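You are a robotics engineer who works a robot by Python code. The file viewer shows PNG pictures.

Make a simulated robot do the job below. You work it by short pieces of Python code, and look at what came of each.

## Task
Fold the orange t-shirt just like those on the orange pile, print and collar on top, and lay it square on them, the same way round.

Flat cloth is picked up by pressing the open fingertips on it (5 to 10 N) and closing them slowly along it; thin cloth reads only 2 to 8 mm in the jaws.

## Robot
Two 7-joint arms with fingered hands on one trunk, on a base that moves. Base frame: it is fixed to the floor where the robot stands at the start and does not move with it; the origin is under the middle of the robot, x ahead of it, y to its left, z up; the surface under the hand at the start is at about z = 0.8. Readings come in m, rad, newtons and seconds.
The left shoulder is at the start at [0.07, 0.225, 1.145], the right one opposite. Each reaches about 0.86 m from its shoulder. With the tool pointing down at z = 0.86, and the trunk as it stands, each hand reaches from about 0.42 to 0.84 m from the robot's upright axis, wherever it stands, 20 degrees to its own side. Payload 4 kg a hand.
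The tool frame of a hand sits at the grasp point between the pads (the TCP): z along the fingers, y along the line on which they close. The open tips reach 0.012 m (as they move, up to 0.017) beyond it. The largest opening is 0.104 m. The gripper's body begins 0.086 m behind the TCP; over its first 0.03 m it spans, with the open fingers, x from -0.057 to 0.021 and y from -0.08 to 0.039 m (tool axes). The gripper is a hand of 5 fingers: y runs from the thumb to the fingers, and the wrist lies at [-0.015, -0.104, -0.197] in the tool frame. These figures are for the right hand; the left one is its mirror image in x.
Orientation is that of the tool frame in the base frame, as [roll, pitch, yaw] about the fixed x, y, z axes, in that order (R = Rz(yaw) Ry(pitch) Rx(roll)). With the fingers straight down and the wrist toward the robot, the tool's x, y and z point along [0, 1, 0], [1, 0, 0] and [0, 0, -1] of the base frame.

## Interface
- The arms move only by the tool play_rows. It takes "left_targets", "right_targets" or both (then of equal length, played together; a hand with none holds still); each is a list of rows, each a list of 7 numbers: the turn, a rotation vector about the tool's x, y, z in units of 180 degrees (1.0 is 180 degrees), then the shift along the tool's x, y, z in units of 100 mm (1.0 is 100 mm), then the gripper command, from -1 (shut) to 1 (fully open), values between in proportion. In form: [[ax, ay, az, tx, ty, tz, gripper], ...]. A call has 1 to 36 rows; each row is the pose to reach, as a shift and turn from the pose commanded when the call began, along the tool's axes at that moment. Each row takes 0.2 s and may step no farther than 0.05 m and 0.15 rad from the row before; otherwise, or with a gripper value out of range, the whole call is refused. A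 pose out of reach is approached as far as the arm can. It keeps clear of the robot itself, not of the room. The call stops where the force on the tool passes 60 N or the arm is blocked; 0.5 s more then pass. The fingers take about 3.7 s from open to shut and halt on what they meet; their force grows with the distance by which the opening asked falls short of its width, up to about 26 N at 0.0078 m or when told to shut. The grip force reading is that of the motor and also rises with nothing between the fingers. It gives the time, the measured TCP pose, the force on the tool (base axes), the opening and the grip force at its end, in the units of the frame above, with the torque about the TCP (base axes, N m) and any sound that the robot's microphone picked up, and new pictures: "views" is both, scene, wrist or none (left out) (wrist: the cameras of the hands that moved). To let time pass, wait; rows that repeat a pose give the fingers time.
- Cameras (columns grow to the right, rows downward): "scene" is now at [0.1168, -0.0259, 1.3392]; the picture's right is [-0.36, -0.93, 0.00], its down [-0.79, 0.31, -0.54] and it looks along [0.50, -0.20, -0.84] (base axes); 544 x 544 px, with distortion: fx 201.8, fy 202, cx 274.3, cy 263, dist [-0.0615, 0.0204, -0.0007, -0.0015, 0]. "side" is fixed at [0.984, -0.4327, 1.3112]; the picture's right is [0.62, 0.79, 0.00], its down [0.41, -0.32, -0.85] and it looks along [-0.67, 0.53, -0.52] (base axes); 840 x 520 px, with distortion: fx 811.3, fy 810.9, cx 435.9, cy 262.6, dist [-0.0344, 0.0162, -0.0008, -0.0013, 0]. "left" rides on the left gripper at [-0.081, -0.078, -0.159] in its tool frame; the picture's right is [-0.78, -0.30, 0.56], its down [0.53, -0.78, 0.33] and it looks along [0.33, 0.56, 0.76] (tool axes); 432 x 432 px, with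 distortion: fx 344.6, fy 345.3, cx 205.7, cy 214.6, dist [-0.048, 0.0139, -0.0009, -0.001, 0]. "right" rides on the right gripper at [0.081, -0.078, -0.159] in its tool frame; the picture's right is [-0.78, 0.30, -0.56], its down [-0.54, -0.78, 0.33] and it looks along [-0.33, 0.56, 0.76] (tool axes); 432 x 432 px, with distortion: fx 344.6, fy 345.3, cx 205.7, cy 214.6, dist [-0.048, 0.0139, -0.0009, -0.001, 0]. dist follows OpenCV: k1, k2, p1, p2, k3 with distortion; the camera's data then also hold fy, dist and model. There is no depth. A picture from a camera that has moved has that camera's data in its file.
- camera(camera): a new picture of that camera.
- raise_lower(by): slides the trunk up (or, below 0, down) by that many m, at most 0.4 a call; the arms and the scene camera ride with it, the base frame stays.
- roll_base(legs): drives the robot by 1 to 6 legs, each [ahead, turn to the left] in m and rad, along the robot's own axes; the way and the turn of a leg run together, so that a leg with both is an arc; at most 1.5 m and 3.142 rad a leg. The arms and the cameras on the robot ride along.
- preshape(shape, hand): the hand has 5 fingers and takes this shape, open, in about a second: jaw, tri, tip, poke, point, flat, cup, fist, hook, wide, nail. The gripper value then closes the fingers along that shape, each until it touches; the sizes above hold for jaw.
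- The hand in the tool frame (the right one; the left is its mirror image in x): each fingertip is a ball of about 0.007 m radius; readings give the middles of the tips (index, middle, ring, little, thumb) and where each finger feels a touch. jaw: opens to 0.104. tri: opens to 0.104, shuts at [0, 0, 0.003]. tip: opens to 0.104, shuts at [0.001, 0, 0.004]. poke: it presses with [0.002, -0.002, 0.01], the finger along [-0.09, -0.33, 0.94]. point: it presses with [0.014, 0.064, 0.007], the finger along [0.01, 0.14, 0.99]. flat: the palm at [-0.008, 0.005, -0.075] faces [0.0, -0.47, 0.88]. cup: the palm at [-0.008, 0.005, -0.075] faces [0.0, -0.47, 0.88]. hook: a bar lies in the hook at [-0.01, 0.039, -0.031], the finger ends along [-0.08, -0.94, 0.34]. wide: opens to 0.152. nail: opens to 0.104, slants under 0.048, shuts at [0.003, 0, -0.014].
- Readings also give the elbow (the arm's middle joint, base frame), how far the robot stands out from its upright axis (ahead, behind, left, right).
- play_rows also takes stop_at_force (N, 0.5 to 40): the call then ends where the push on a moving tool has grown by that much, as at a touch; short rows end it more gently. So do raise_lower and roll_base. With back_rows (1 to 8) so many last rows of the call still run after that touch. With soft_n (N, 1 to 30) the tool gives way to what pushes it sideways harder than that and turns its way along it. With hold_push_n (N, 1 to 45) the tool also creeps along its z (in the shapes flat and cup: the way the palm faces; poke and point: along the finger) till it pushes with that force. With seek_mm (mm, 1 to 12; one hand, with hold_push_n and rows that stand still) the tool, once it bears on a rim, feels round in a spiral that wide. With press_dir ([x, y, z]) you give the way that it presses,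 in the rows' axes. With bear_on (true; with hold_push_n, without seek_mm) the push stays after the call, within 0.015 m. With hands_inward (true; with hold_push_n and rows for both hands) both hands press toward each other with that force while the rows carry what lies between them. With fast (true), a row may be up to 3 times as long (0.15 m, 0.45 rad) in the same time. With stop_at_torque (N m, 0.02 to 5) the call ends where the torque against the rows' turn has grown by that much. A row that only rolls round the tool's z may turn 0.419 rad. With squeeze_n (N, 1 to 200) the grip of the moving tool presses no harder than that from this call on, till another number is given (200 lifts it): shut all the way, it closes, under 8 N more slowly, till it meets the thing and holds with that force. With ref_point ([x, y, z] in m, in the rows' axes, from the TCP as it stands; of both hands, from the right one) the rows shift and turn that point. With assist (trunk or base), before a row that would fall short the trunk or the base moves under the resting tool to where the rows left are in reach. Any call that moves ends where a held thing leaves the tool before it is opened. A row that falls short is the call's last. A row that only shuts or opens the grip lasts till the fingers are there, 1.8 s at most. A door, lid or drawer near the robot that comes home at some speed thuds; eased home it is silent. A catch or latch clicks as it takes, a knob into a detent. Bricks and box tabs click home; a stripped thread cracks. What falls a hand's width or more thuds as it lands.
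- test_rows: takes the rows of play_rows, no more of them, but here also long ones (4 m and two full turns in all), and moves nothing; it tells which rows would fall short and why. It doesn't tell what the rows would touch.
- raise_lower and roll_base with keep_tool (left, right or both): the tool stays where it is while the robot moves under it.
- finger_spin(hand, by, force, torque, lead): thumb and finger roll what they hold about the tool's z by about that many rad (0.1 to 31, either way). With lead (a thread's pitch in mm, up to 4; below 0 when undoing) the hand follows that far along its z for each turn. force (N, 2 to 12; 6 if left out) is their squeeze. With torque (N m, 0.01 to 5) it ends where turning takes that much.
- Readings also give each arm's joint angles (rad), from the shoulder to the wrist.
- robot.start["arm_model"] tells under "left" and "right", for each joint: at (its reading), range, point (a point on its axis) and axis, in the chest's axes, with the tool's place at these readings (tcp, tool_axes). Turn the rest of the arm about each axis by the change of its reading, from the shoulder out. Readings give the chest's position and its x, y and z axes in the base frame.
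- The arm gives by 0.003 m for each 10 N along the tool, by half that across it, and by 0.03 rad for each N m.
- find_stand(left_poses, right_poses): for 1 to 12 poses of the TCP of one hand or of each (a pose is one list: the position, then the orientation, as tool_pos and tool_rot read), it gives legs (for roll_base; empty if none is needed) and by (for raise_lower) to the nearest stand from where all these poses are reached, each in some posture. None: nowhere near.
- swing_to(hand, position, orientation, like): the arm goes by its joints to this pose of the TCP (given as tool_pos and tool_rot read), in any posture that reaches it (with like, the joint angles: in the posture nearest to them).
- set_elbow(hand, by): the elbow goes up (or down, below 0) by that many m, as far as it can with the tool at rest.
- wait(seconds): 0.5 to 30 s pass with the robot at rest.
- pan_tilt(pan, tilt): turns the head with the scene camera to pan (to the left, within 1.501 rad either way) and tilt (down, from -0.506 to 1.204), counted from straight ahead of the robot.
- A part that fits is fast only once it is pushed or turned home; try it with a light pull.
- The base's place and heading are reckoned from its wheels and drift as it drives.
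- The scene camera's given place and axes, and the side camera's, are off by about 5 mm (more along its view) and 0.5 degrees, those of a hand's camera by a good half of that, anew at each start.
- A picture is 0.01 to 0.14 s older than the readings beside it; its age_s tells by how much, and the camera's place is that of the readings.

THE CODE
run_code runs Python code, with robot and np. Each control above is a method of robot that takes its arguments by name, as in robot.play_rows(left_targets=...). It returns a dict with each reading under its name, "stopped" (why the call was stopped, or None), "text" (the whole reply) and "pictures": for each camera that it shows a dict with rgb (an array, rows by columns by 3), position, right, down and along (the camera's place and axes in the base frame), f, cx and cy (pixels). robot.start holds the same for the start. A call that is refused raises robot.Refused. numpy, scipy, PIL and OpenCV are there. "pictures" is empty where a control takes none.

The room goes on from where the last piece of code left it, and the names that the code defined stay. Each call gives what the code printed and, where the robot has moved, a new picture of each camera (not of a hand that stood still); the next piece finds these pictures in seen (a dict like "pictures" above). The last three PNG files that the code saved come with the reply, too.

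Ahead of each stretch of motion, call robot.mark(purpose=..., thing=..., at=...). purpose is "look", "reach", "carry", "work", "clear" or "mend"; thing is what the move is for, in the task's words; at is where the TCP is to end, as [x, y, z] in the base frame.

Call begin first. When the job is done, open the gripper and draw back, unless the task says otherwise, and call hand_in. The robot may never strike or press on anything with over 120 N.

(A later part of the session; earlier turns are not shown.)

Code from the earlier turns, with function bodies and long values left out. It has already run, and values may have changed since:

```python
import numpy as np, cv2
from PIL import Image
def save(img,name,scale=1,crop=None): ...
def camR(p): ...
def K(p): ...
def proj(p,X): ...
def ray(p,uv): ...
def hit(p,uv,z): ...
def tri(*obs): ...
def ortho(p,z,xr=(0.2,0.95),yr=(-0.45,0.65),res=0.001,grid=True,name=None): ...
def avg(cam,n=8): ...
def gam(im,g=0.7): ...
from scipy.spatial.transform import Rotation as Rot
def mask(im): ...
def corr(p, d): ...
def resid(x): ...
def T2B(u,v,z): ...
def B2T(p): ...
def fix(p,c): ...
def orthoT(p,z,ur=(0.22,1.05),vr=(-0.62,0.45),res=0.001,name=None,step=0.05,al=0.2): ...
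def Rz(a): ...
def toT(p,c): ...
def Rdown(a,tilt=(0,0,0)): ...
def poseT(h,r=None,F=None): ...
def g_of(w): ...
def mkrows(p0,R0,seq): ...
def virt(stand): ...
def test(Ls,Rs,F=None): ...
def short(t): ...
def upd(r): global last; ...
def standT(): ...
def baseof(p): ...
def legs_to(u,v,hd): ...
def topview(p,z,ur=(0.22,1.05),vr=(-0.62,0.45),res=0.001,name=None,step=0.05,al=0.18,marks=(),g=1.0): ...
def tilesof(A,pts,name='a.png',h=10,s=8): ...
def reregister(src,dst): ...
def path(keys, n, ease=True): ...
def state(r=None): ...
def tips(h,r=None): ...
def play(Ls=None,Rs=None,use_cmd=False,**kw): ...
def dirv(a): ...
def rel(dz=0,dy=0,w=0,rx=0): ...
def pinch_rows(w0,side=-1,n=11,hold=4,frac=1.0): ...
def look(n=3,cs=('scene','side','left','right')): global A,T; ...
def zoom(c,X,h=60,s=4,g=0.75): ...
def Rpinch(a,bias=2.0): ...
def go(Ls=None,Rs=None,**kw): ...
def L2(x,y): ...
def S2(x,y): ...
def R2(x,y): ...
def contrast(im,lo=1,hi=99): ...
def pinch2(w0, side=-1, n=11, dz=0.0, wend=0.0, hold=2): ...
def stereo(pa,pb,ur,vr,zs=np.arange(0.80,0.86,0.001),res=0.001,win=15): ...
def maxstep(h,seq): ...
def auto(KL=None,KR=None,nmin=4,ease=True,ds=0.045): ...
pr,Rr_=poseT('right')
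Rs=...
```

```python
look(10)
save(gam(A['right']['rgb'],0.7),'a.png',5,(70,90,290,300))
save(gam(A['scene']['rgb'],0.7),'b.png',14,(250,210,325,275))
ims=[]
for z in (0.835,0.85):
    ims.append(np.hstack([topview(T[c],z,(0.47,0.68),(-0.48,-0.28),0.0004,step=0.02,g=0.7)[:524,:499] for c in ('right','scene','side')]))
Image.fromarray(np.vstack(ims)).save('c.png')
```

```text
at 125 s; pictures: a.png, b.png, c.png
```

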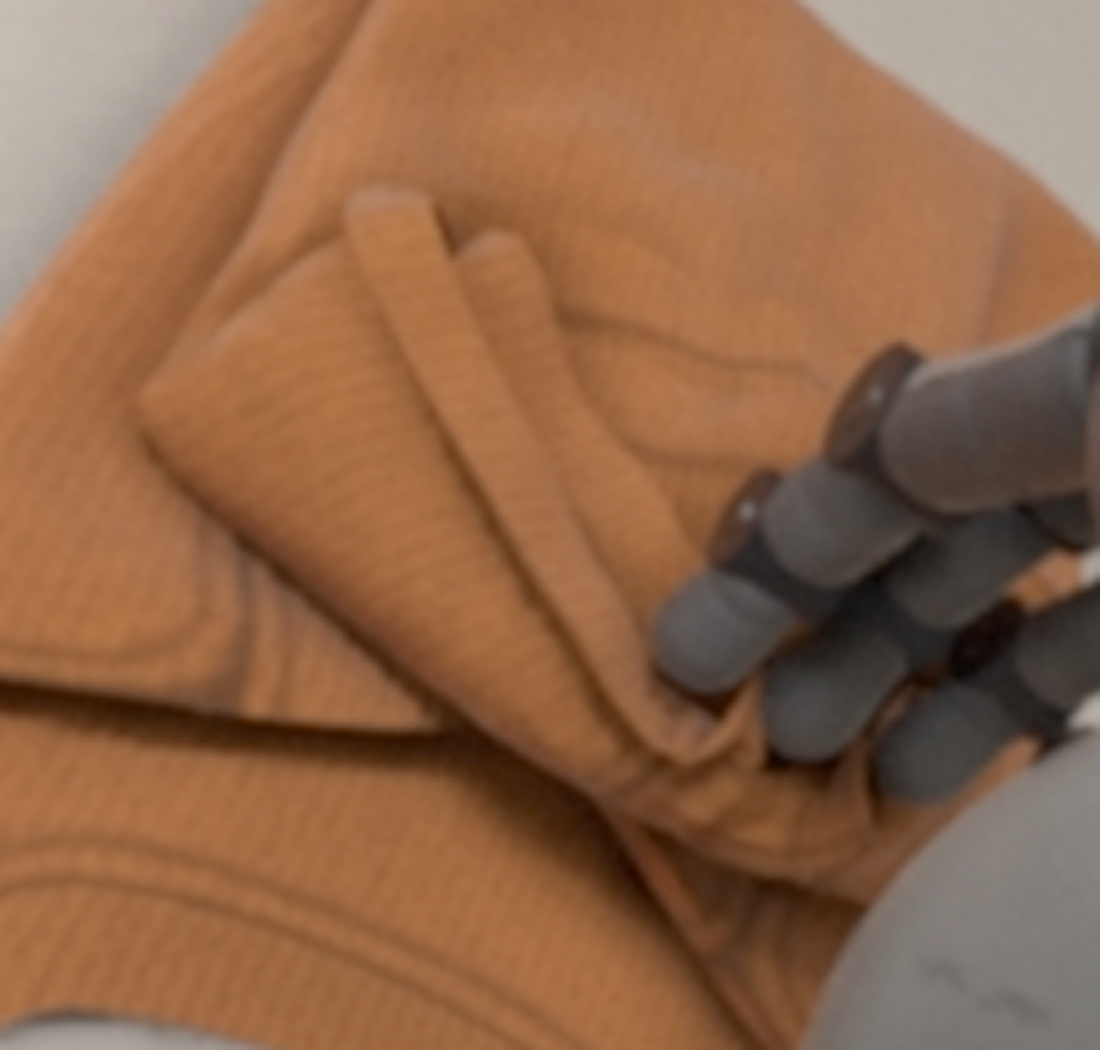

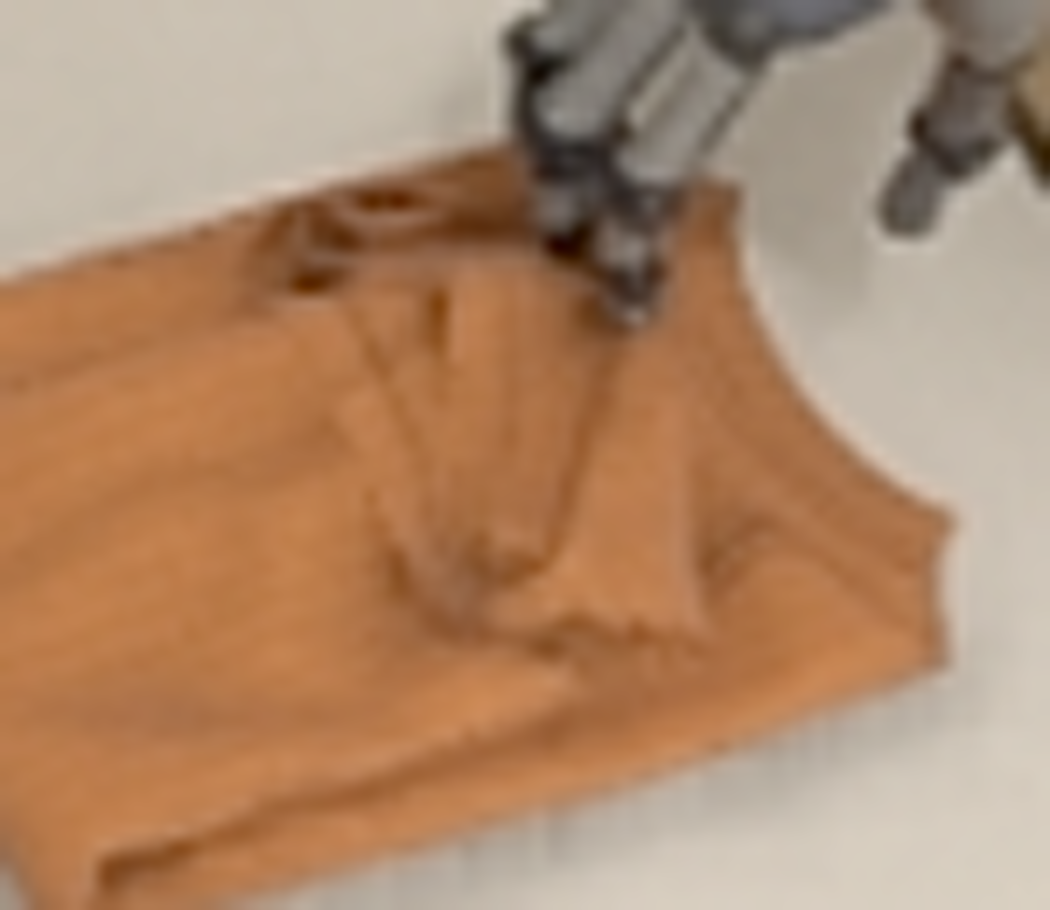

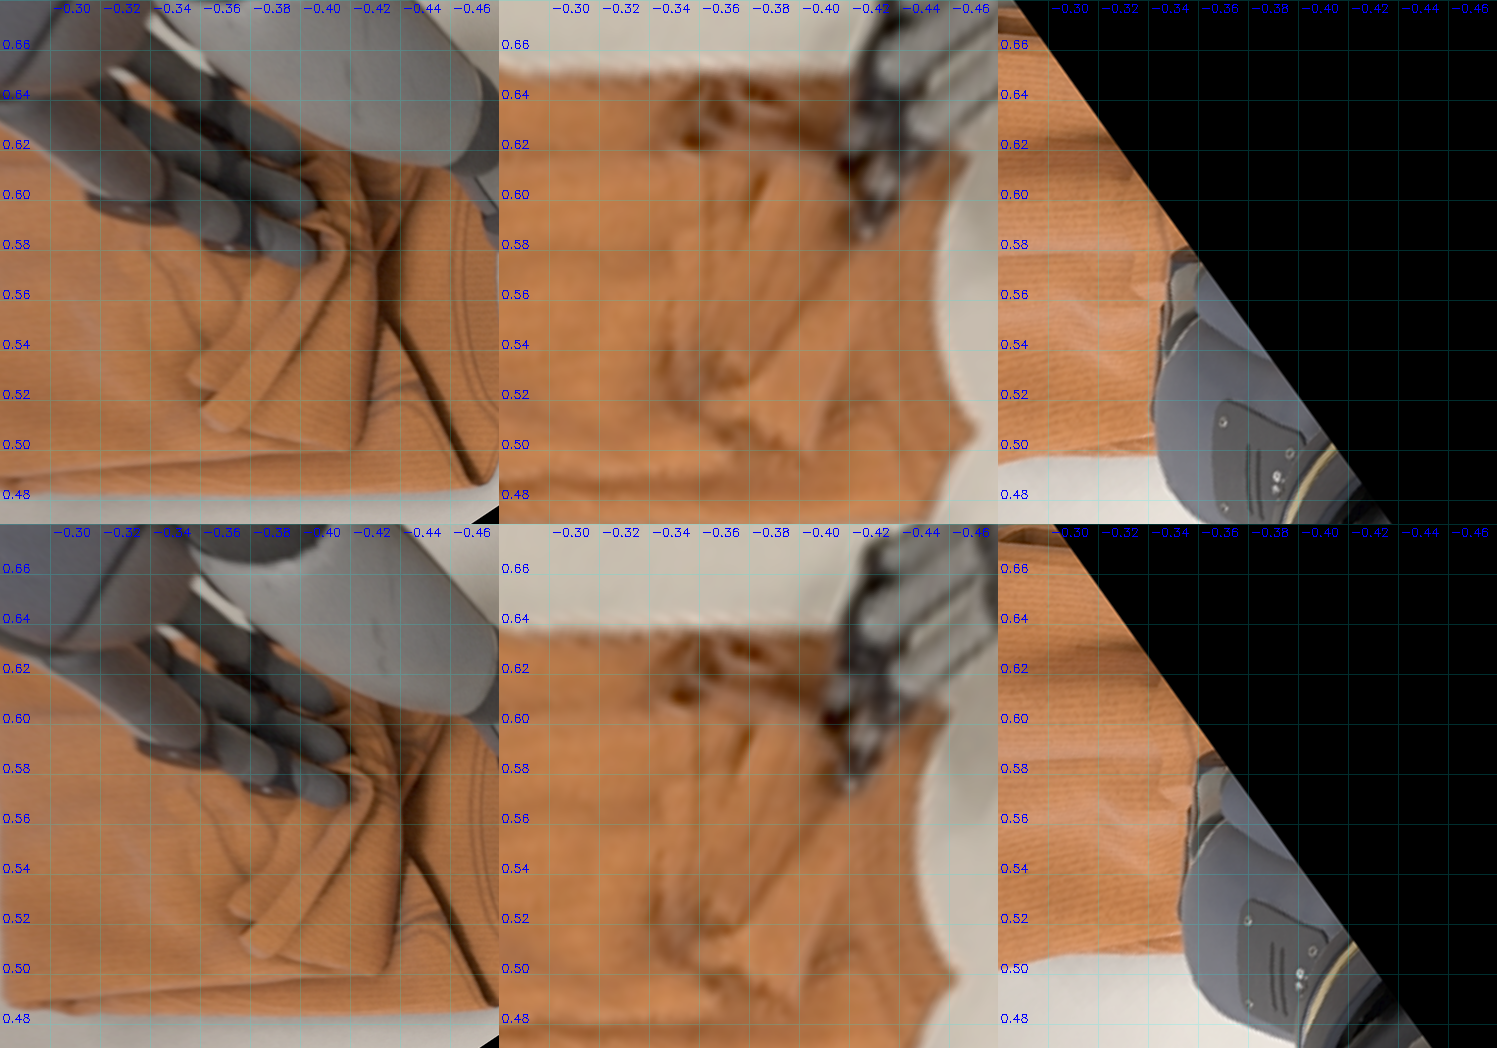

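```python
def Rsc(phi,a=-90): return Rdown(a,(-phi,0,0))
def Rlay(phi,yaw=2.5): return Rz(np.radians(yaw))@Rdown(180,(0,-phi,0))
print(Rsc(45).round(2),Rlay(70).round(2))
Ls=[([0.62,0.0,0.95],Rdown(-35,(-20,0,0)),0.04),([0.575,-0.20,0.86],Rsc(45),0.04),([0.575,-0.245,0.83],Rsc(45),0.04),([0.575,-0.258,0.82],Rsc(45),0),
    ([0.575,-0.30,0.95],Rsc(25),0),([0.575,-0.33,1.08],Rsc(20),0),([0.68,-0.1,1.14],Rz(np.radians(-45))@Rsc(50),0),([0.86,0.2,1.14],Rlay(80),0),([0.80,0.2,1.0],Rlay(75),0),([0.70,0.195,0.885],Rlay(65),0)]
Rs=[([0.55,-0.62,1.0],Rdown(40),0.08)]*len(Ls)
print(short(test(Ls,Rs)))
topview(T['side'],0.82,(0.45,0.71),(-0.33,-0.19),0.0003,step=0.01,g=0.7,name='a.png')
print(tri((T['side'],(415,399)),(T['right'],(169,41.5))))
save(gam(A['side']['rgb'],0.7),'b.png',5,(380,380,620,520))
```

```text
[[ 1.    0.    0.  ]
 [ 0.   -0.71 -0.71]
 [-0.    0.71 -0.71]] [[ 0.04 -0.34  0.94]
 [-1.   -0.01  0.04]
 [-0.   -0.94 -0.34]]
left hand would fall short: row 7, 8, 9, 10 (row 7: joint 6 at its end (1 is at the shoulder); short by 0.071 m and 0.262 rad; another posture of the arm reaches the last pose; with assist the robot looks for a place from which the rows are in reach)
(array([ 0.4863, -0.2485,  0.8275]), array([0.0005, 0.0005]))
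at 125 s; pictures: scene, side, a.png, b.png
```

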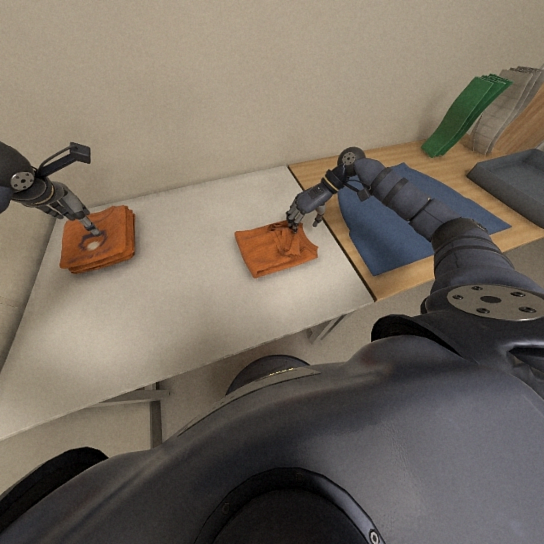

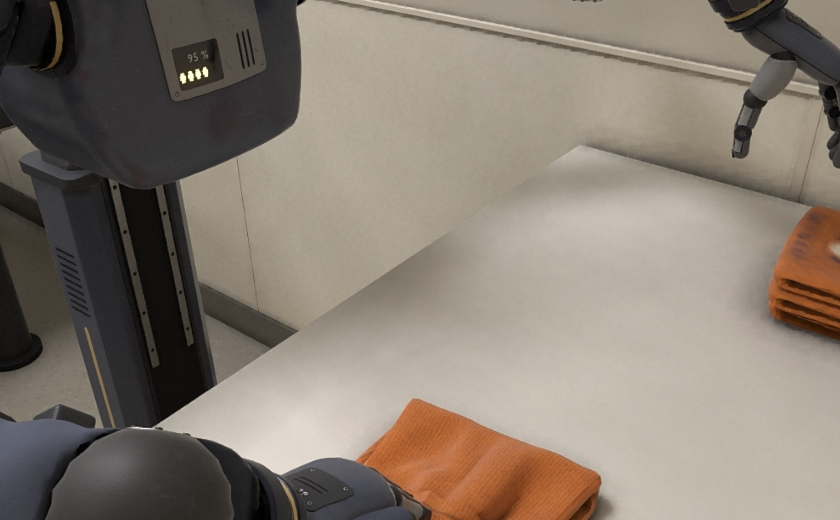

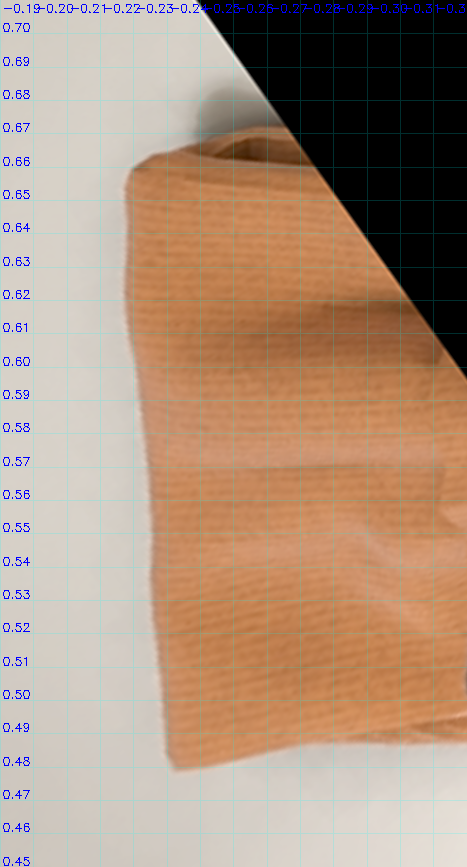

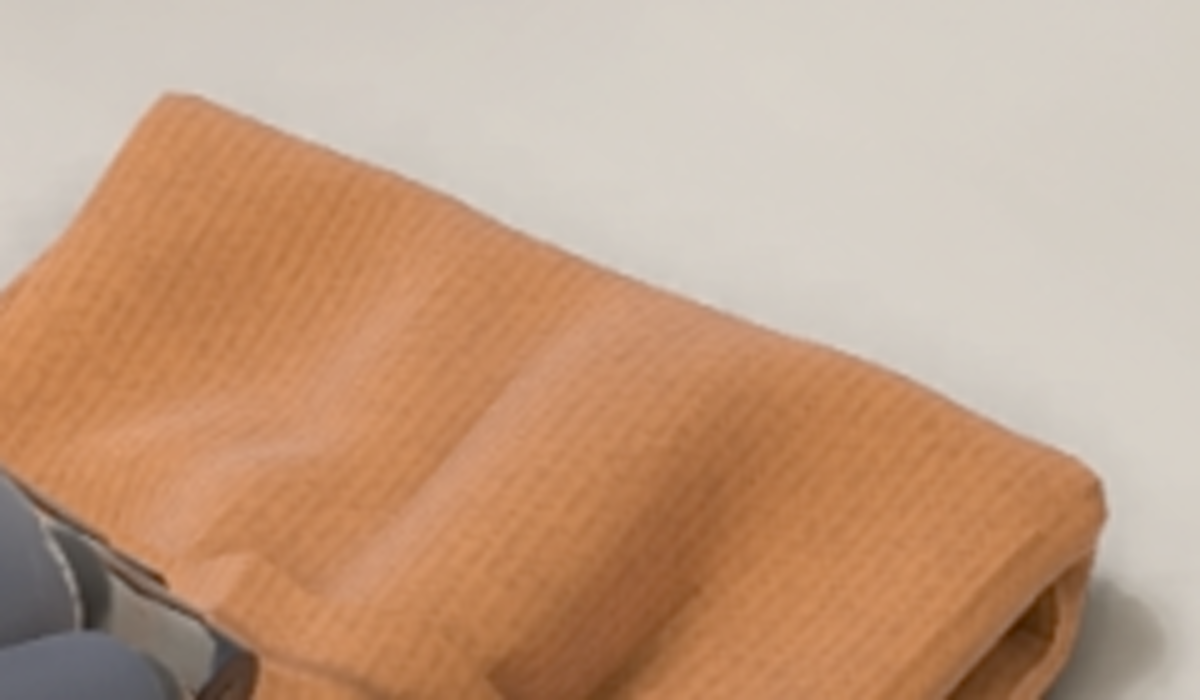

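```python
def Rx_(a,psi):
    # yaw a, leaning about the pinch's own (level) x axis: psi>0 toward the thumb side, psi<0 toward the finger side
    return Rdown(a)@Rot.from_rotvec([np.radians(-psi),0,0]).as_matrix()
print(np.abs(Rx_(-90,45)-Rsc(45)).max(),np.abs(Rx_(-177.5,-70)-Rlay(70)).max())
for dz,du in ((0.12,0),(0.2,0),(0.25,0),(0.2,0.06)):
    pre=[([0.62,0.0,0.95],Rdown(-35,(-20,0,0)),0.04),([0.575,-0.20,0.86],Rsc(45),0.04),([0.575,-0.258,0.82],Rsc(45),0),([0.575,-0.27,0.88],Rx_(-90,25),0)]
    post=[([0.575,-0.27,0.88+dz],Rx_(-90,25)),([0.60,-0.22,1.09],Rx_(-100,0)),([0.66,-0.08,1.11],Rx_(-125,-30)),([0.75,0.08,1.13],Rx_(-155,-60)),([0.86,0.2,1.14],Rx_(-177.5,-80)),([0.80,0.2,1.0],Rx_(-177.5,-75)),([0.70,0.195,0.885],Rx_(-177.5,-65)),([0.64,0.195,0.885],Rx_(-177.5,-65))]
    Ls=pre+[(np.array(p)-[du*(i>0),0,dz],R,0) for i,(p,R) in enumerate(post)]
    Rs=[([0.55,-0.62,0.95],Rdown(40),0.08)]*len(Ls)
    print(dz,du,short(test(Ls,Rs)))
```

```text
4.329780281177467e-17 1.457167719820518e-16
0.12 0 every row is in reach
0.2 0 every row is in reach
0.25 0 every row is in reach
0.2 0.06 every row is in reach
at 125 s; pictures: scene, side
```

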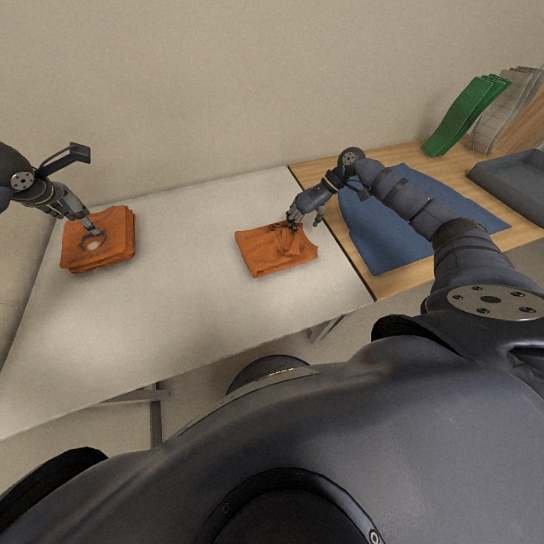

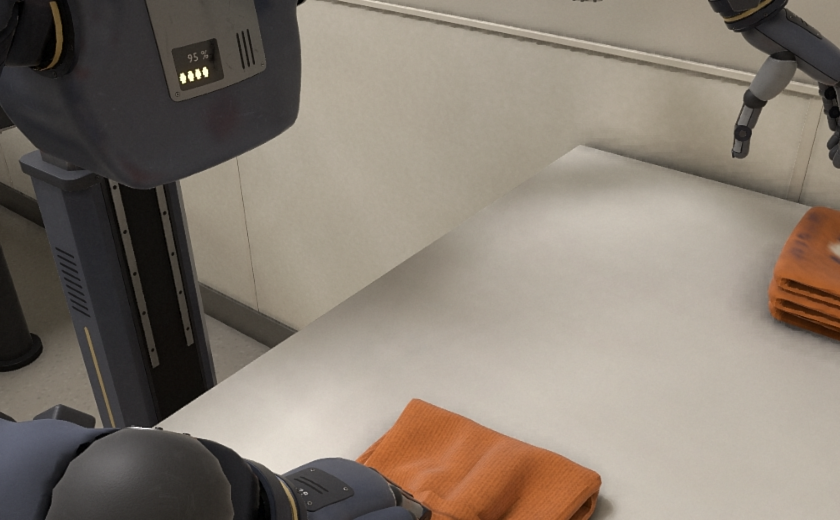

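```python
pl,Rl=poseT('left')
Ls,_=auto([(0,pl,Rl,0.079),(0.4,[0.635,-0.03,0.945],Rx_(-35,18),0.055),(0.8,[0.577,-0.195,0.86],Rx_(-88,43),0.04),(1,[0.575,-0.228,0.833],Rx_(-90,45),0.04)],nmin=20)
robot.mark(purpose='reach',thing='folded orange t-shirt, at its fold',at=baseof([0.575,-0.258,0.82]))
r=go(Ls,None); print(tips('left').round(4))
look(6)
save(gam(A['left']['rgb'],0.7),'a.png',2.5)
save(gam(A['side']['rgb'],0.7),'b.png',4,(380,320,660,520))
```

```text
left tcp [ 0.576  -0.2281  0.8334] a -89.5 z [-0.   -0.7  -0.71] w 0.0403 grip 0.0 F [-1.1, -0.6, 2.5] elbow [0.35 0.18 0.92] q [0.707, 0.468, -0.979, 1.408, 2.229, -0.86, -1.484]
right tcp [ 0.5774 -0.4549  0.8582] a 91.1 z [ 0.    0.07 -1.  ] w 0.0593 grip 0.1 F [2.0, 0.4, -0.1] elbow [ 0.3  -0.67  1.02] q [0.798, 0.969, -0.749, 1.548, 1.826, -1.426, -1.211]
stopped None chest [0.1265, -0.1574, 1.1457]
[[ 0.5703 -0.2498  0.8498]
 [ 0.5871 -0.2502  0.8493]
 [ 0.6032 -0.2483  0.8519]
 [ 0.6197 -0.2406  0.8627]
 [ 0.5758 -0.2109  0.8118]]
at 130 s; pictures: scene, left, side, a.png, b.png
```

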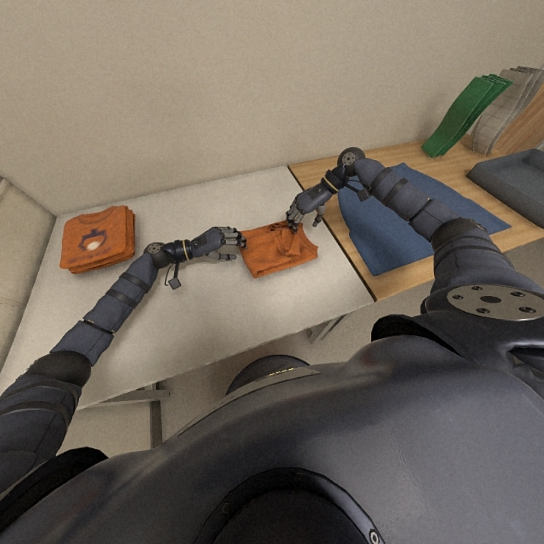

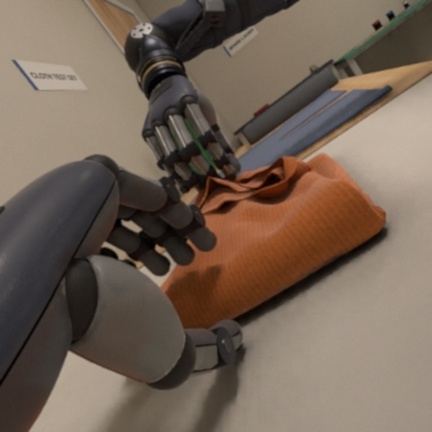

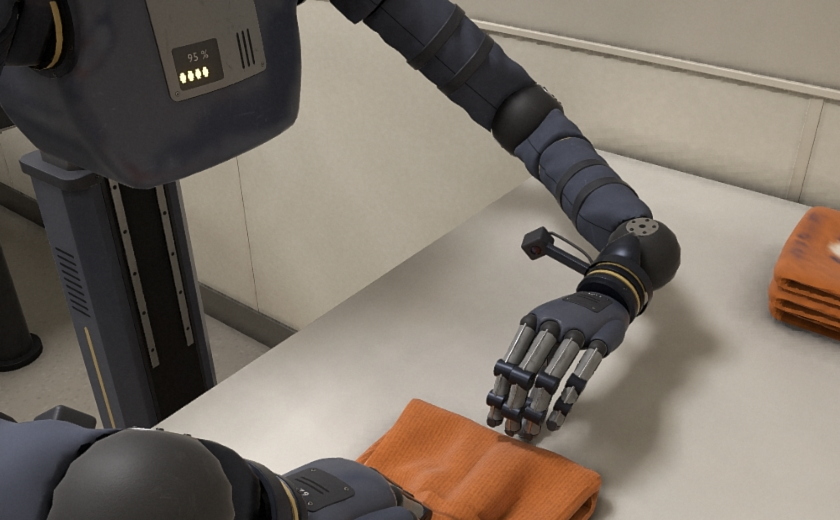

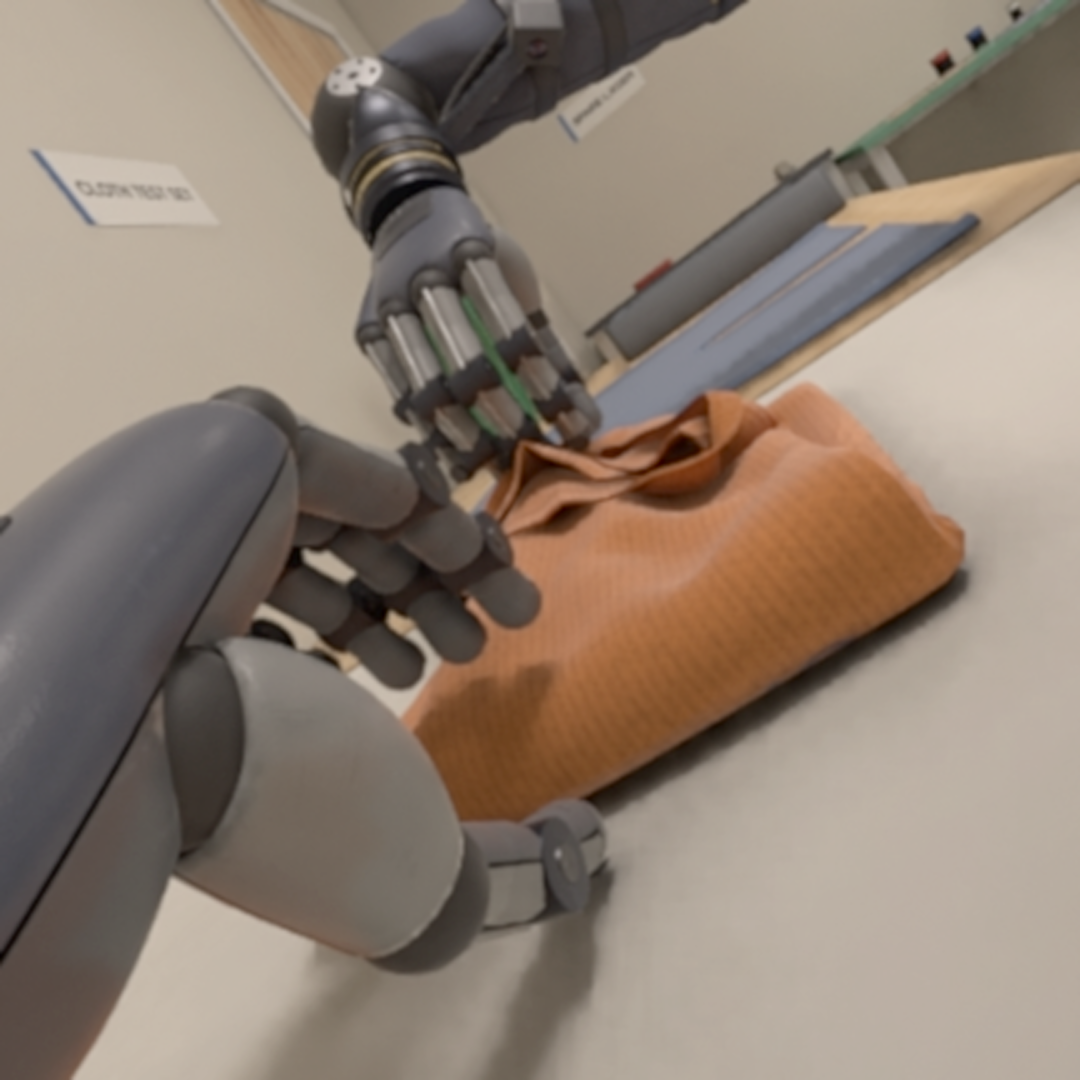

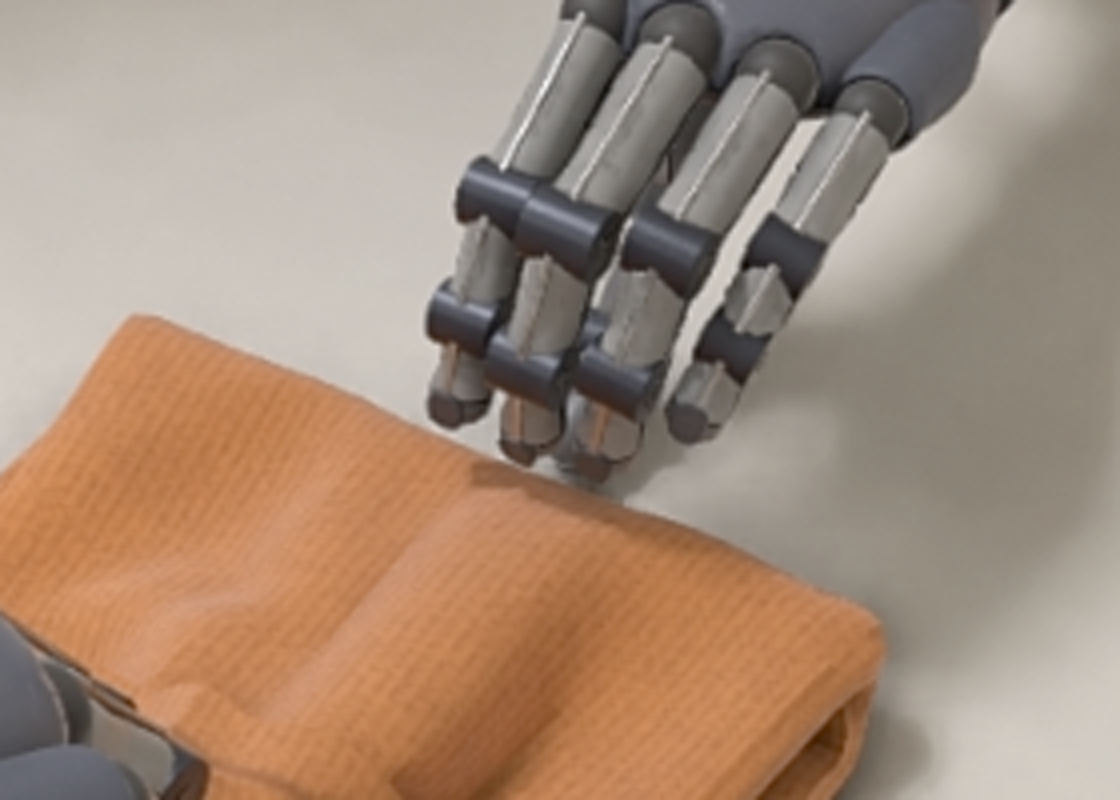

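```python
pl,Rl=poseT('left'); Rg=Rx_(-90,45)
def tcp_for_thumb(th,w,R,ty=None):
    return np.array(th)-R@np.array([0,-(w+0.015)/2 if ty is None else ty,0.003])
Ls=path([(0,pl,Rl,0.04),(0.35,tcp_for_thumb([0.575,-0.228,0.8085],0.04,Rg),Rg,0.04),(0.7,tcp_for_thumb([0.575,-0.246,0.8085],0.034,Rg),Rg,0.034),(1,tcp_for_thumb([0.575,-0.257,0.8088],0.026,Rg),Rg,0.026)],11)
r=go(Ls,None); print(tips('left').round(4))
look(6)
save(gam(A['left']['rgb'],0.7),'a.png',4,(130,130,410,400))
save(gam(A['side']['rgb'],0.7),'b.png',4,(380,320,660,520))
```

```text
left tcp [ 0.5746 -0.2689  0.8252] a -89.8 z [ 0.   -0.71 -0.71] w 0.0258 grip 0.0 F [-0.3, 0.9, 2.2] elbow [0.35 0.15 0.92] q [0.709, 0.374, -1.0, 1.365, 2.176, -0.815, -1.48]
right tcp [ 0.5773 -0.4549  0.8583] a 91.1 z [ 0.    0.07 -1.  ] w 0.0593 grip 0.0 F [1.9, 0.4, 0.0] elbow [ 0.3  -0.67  1.02] q [0.798, 0.969, -0.749, 1.548, 1.826, -1.426, -1.211]
stopped None chest [0.1263, -0.1574, 1.1457]
[[ 0.5692 -0.286   0.8361]
 [ 0.5856 -0.2858  0.8367]
 [ 0.6018 -0.2841  0.8407]
 [ 0.6178 -0.2759  0.8501]
 [ 0.575  -0.2563  0.8088]]
at 133 s; pictures: scene, left, side, a.png, b.png
```

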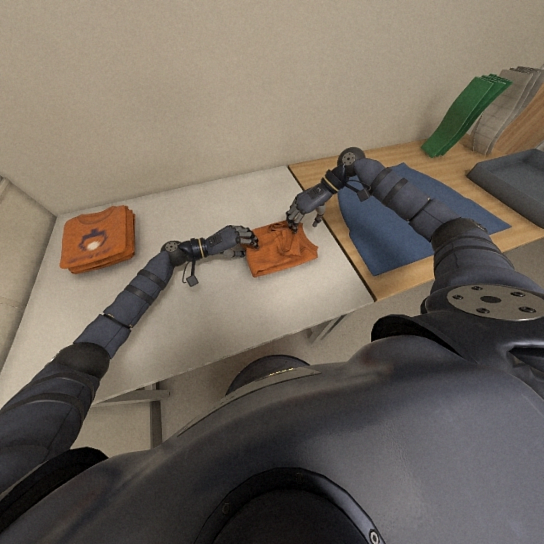

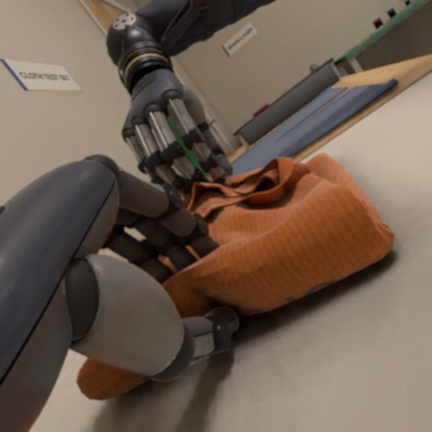

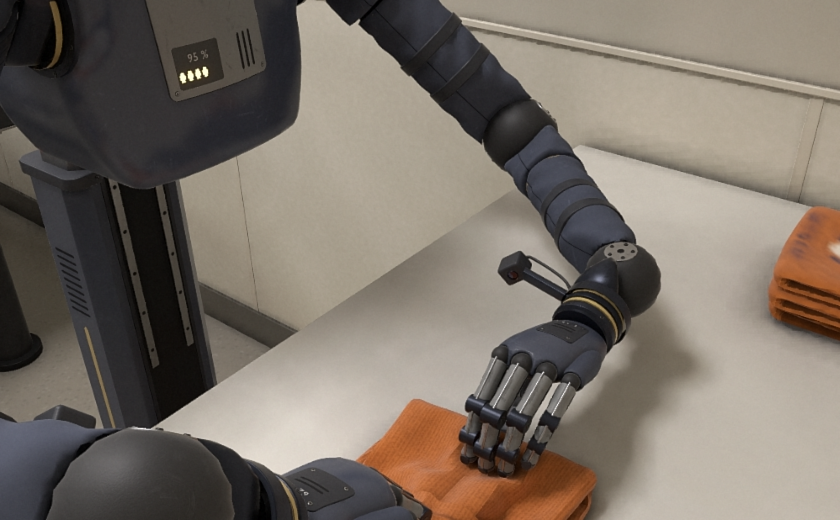

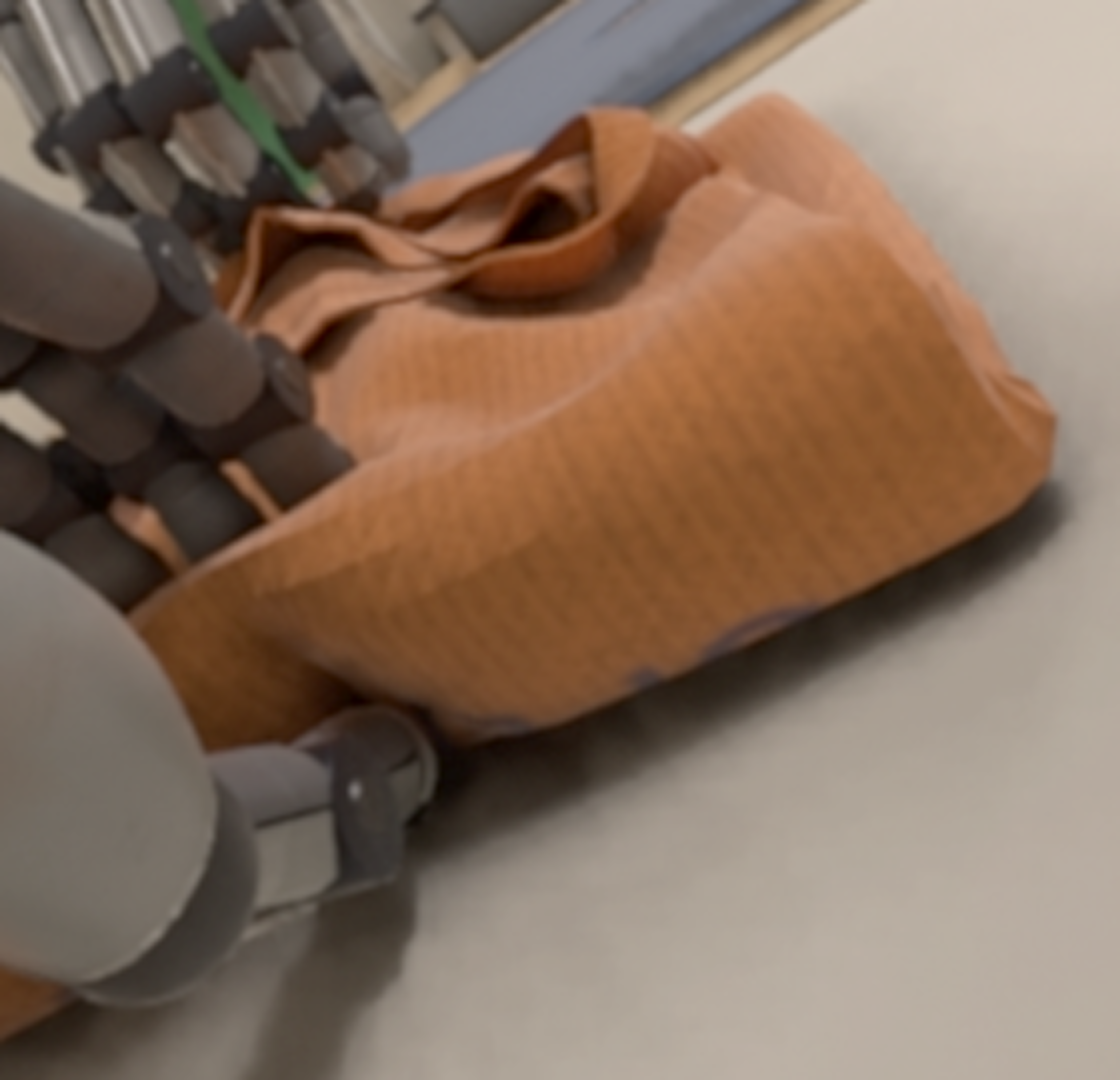

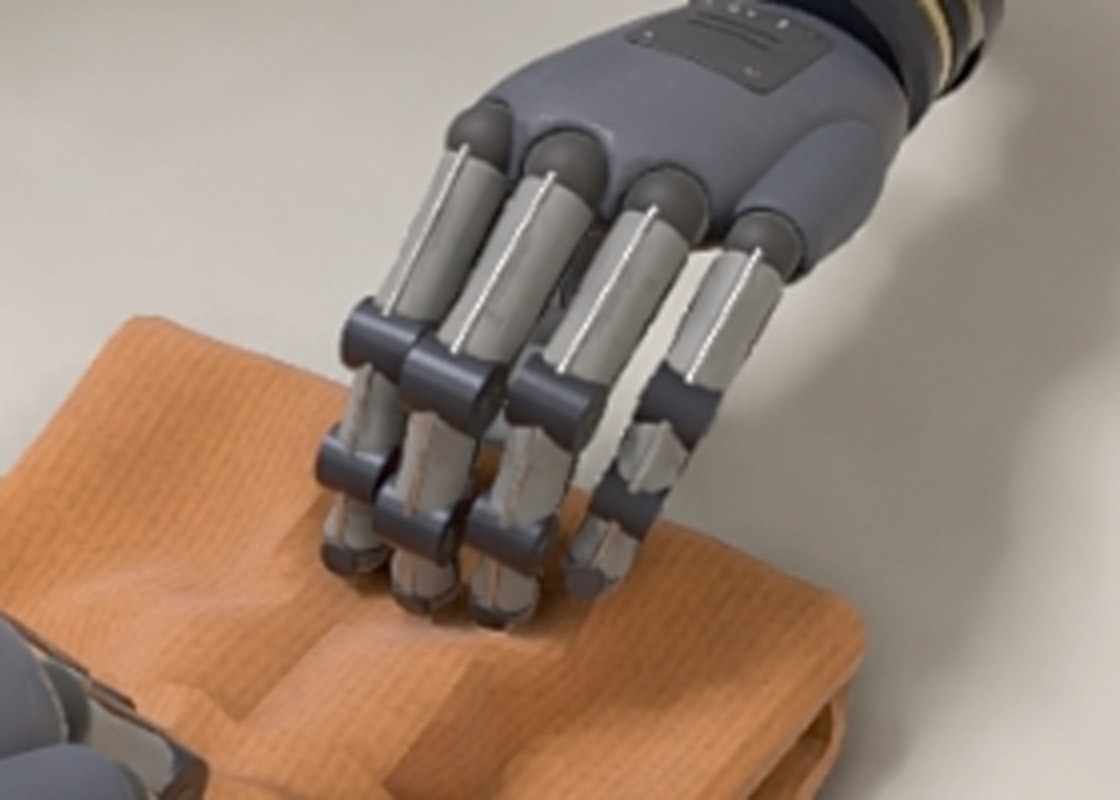

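```python
pl,Rl=poseT('left')
Ls=path([(0,pl,Rl,0.026),(0.7,pl+[0,0.002,-0.002],Rg,0.008),(1,pl+[0,0.002,-0.002],Rg,0.0)],8,ease=False)
Ls.append(Ls[-1])
r=go(Ls,None,squeeze_n=14); print(r['left_fingertips'])
look(6)
save(gam(A['left']['rgb'],0.7),'a.png',4,(130,130,410,400))
topview(T['scene'],0.83,(0.42,0.75),(-0.53,-0.13),0.00035,name='b.png',step=0.02,g=0.8)
```

```text
left tcp [ 0.5746 -0.2675  0.8233] a -90.2 z [-0.   -0.71 -0.7 ] w 0.0099 grip 13.7 F [-1.2, 0.7, 2.8] elbow [0.35 0.14 0.91] q [0.703, 0.368, -0.991, 1.347, 2.189, -0.838, -1.499]
right tcp [ 0.5773 -0.4549  0.8583] a 91.1 z [ 0.    0.07 -1.  ] w 0.0593 grip 0.0 F [2.0, 0.4, 0.0] elbow [ 0.3  -0.67  1.02] q [0.798, 0.969, -0.749, 1.548, 1.826, -1.426, -1.211]
stopped None chest [0.1263, -0.1574, 1.1457]
[[-0.0061, 0.0122, 0.0034], [0.011, 0.0098, 0.0033], [0.0281, 0.0084, -0.0009], [0.0429, 0.0095, -0.0119], [-0.0017, -0.0039, 0.0002]]
at 135 s; pictures: scene, left, side, a.png, b.png
```

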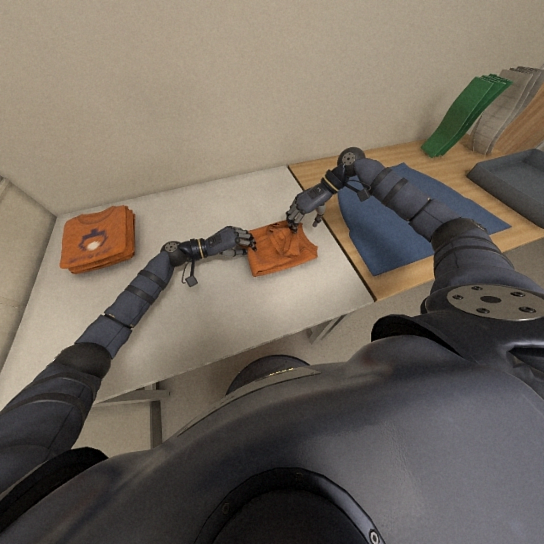

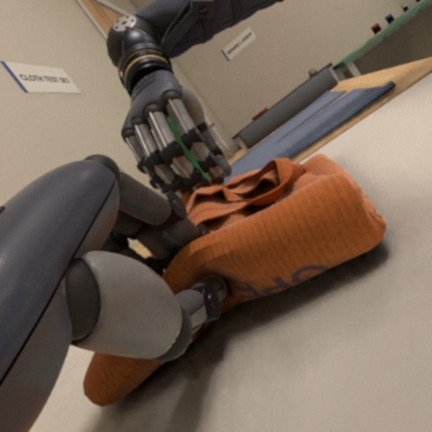

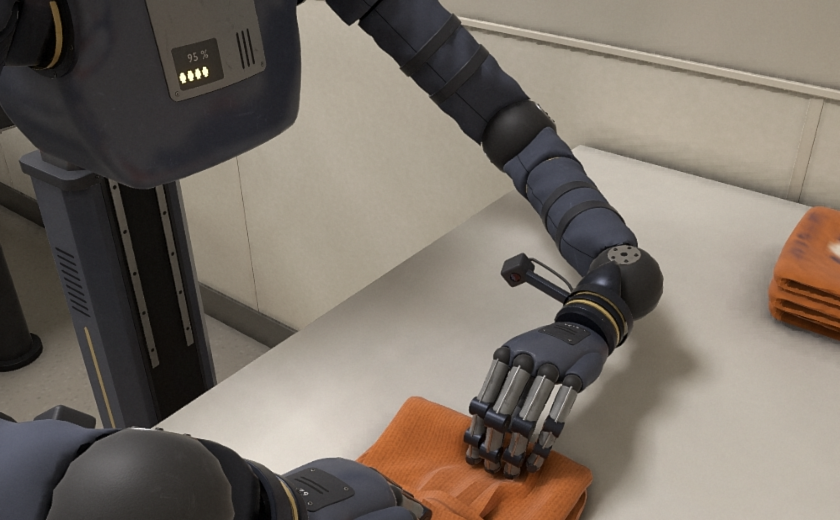

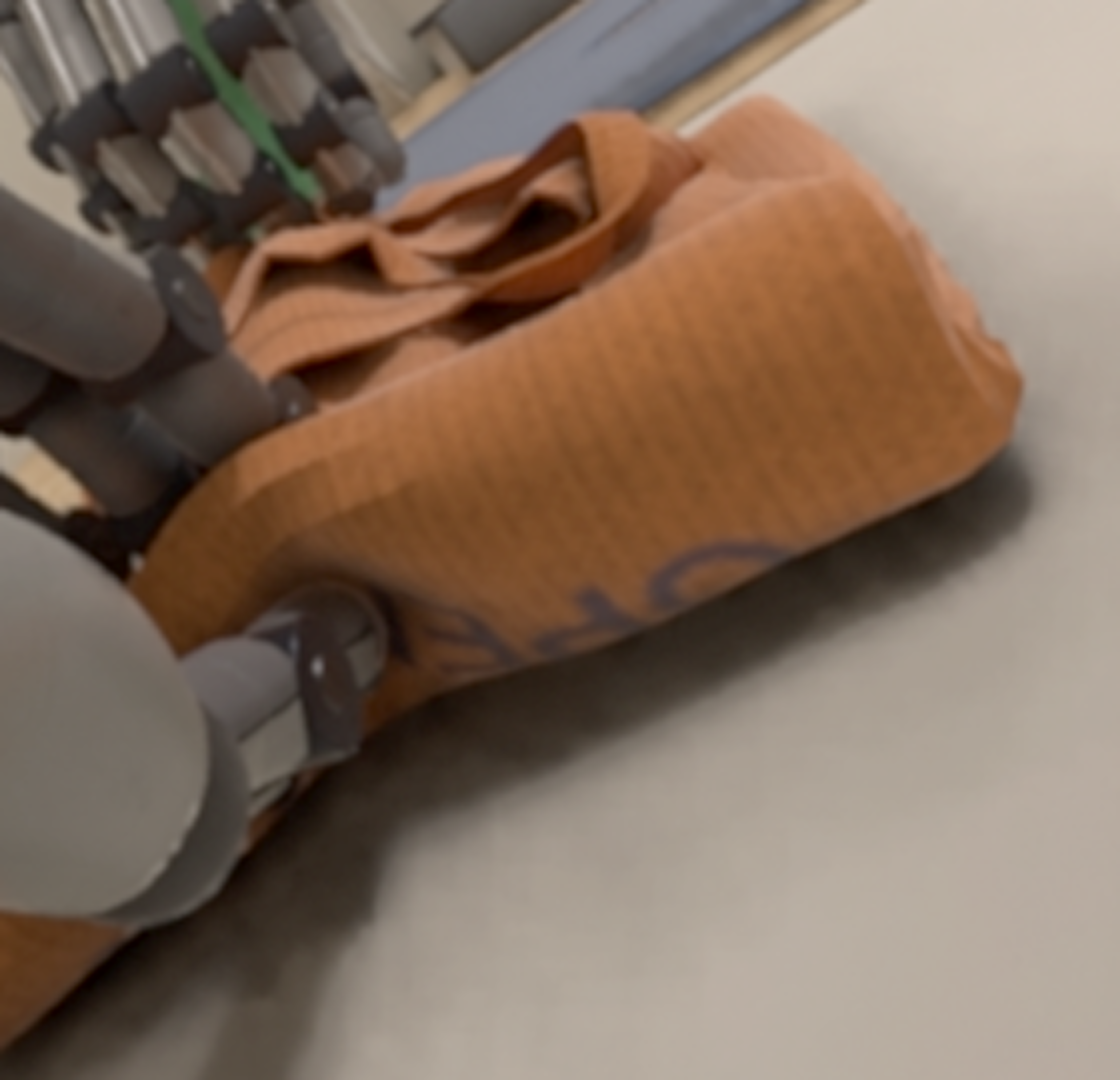

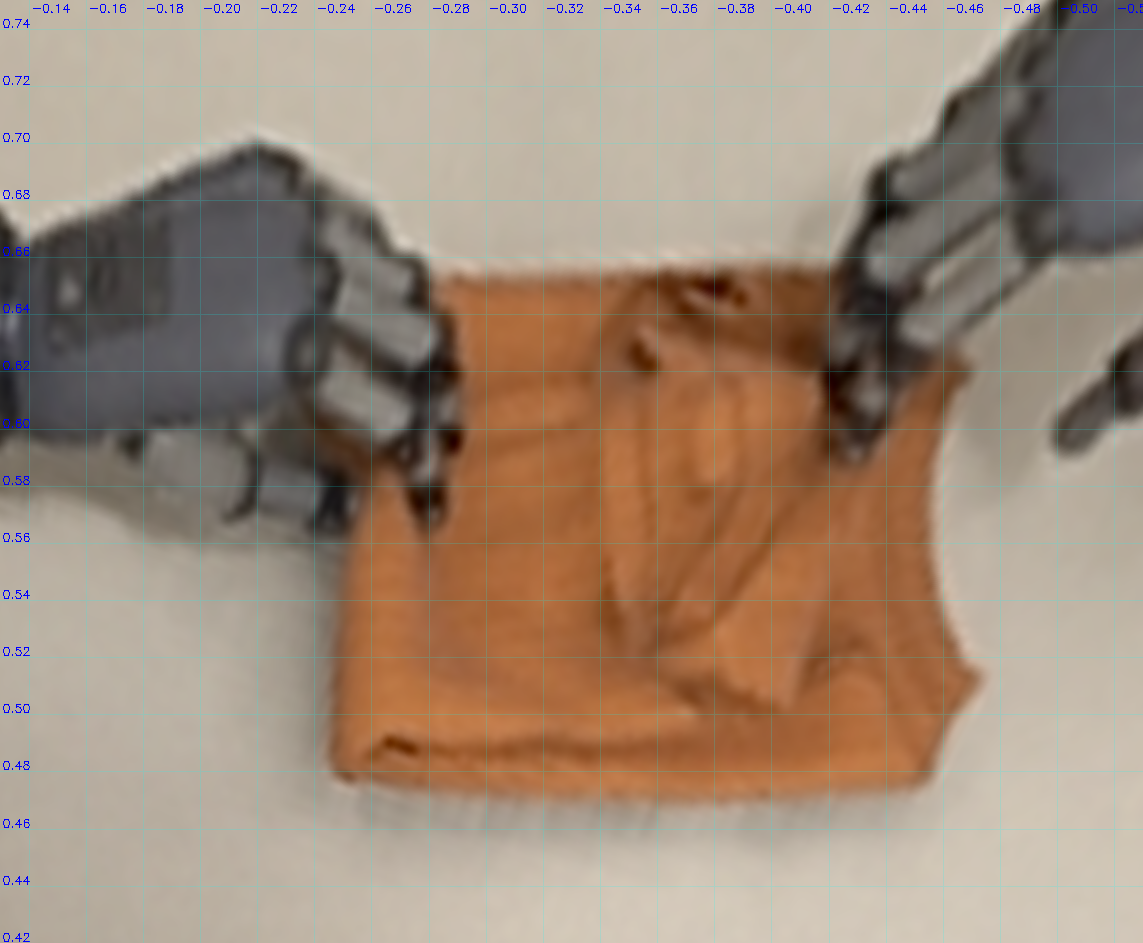

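```python
def hitv(p,uv,v):
    d=ray(p,uv); return p['position']+d*(v-p['position'][1])/d[1]
for nm,xy in [('edge',(300,372)),('edge',(400,335)),('edge',(470,302)),('surf',(420,345)),('corner bottom',(560,292)),('corner top',(600,118))]:
    uv=(130+xy[0]/4-0.4,130+xy[1]/4-0.4)
    print(nm,[hitv(T['left'],uv,v).round(3) for v in (-0.335,-0.35)])
look(8)
ims=[np.hstack([topview(T[c],z,(0.47,0.68),(-0.48,-0.26),0.0004,step=0.02,g=0.7)[:524,:549] for c in ('right','scene','side')]) for z in (0.845,)]
Image.fromarray(np.vstack(ims)).save('a.png')
```

```text
edge [array([ 0.581, -0.335,  0.841]), array([ 0.587, -0.35 ,  0.839])]
edge [array([ 0.561, -0.335,  0.837]), array([ 0.566, -0.35 ,  0.834])]
edge [array([ 0.547, -0.335,  0.835]), array([ 0.551, -0.35 ,  0.832])]
surf [array([ 0.56 , -0.335,  0.833]), array([ 0.564, -0.35 ,  0.83 ])]
corner bottom [array([ 0.533, -0.335,  0.827]), array([ 0.536, -0.35 ,  0.824])]
corner top [array([ 0.511, -0.335,  0.848]), array([ 0.512, -0.35 ,  0.846])]
at 135 s; pictures: a.png
```

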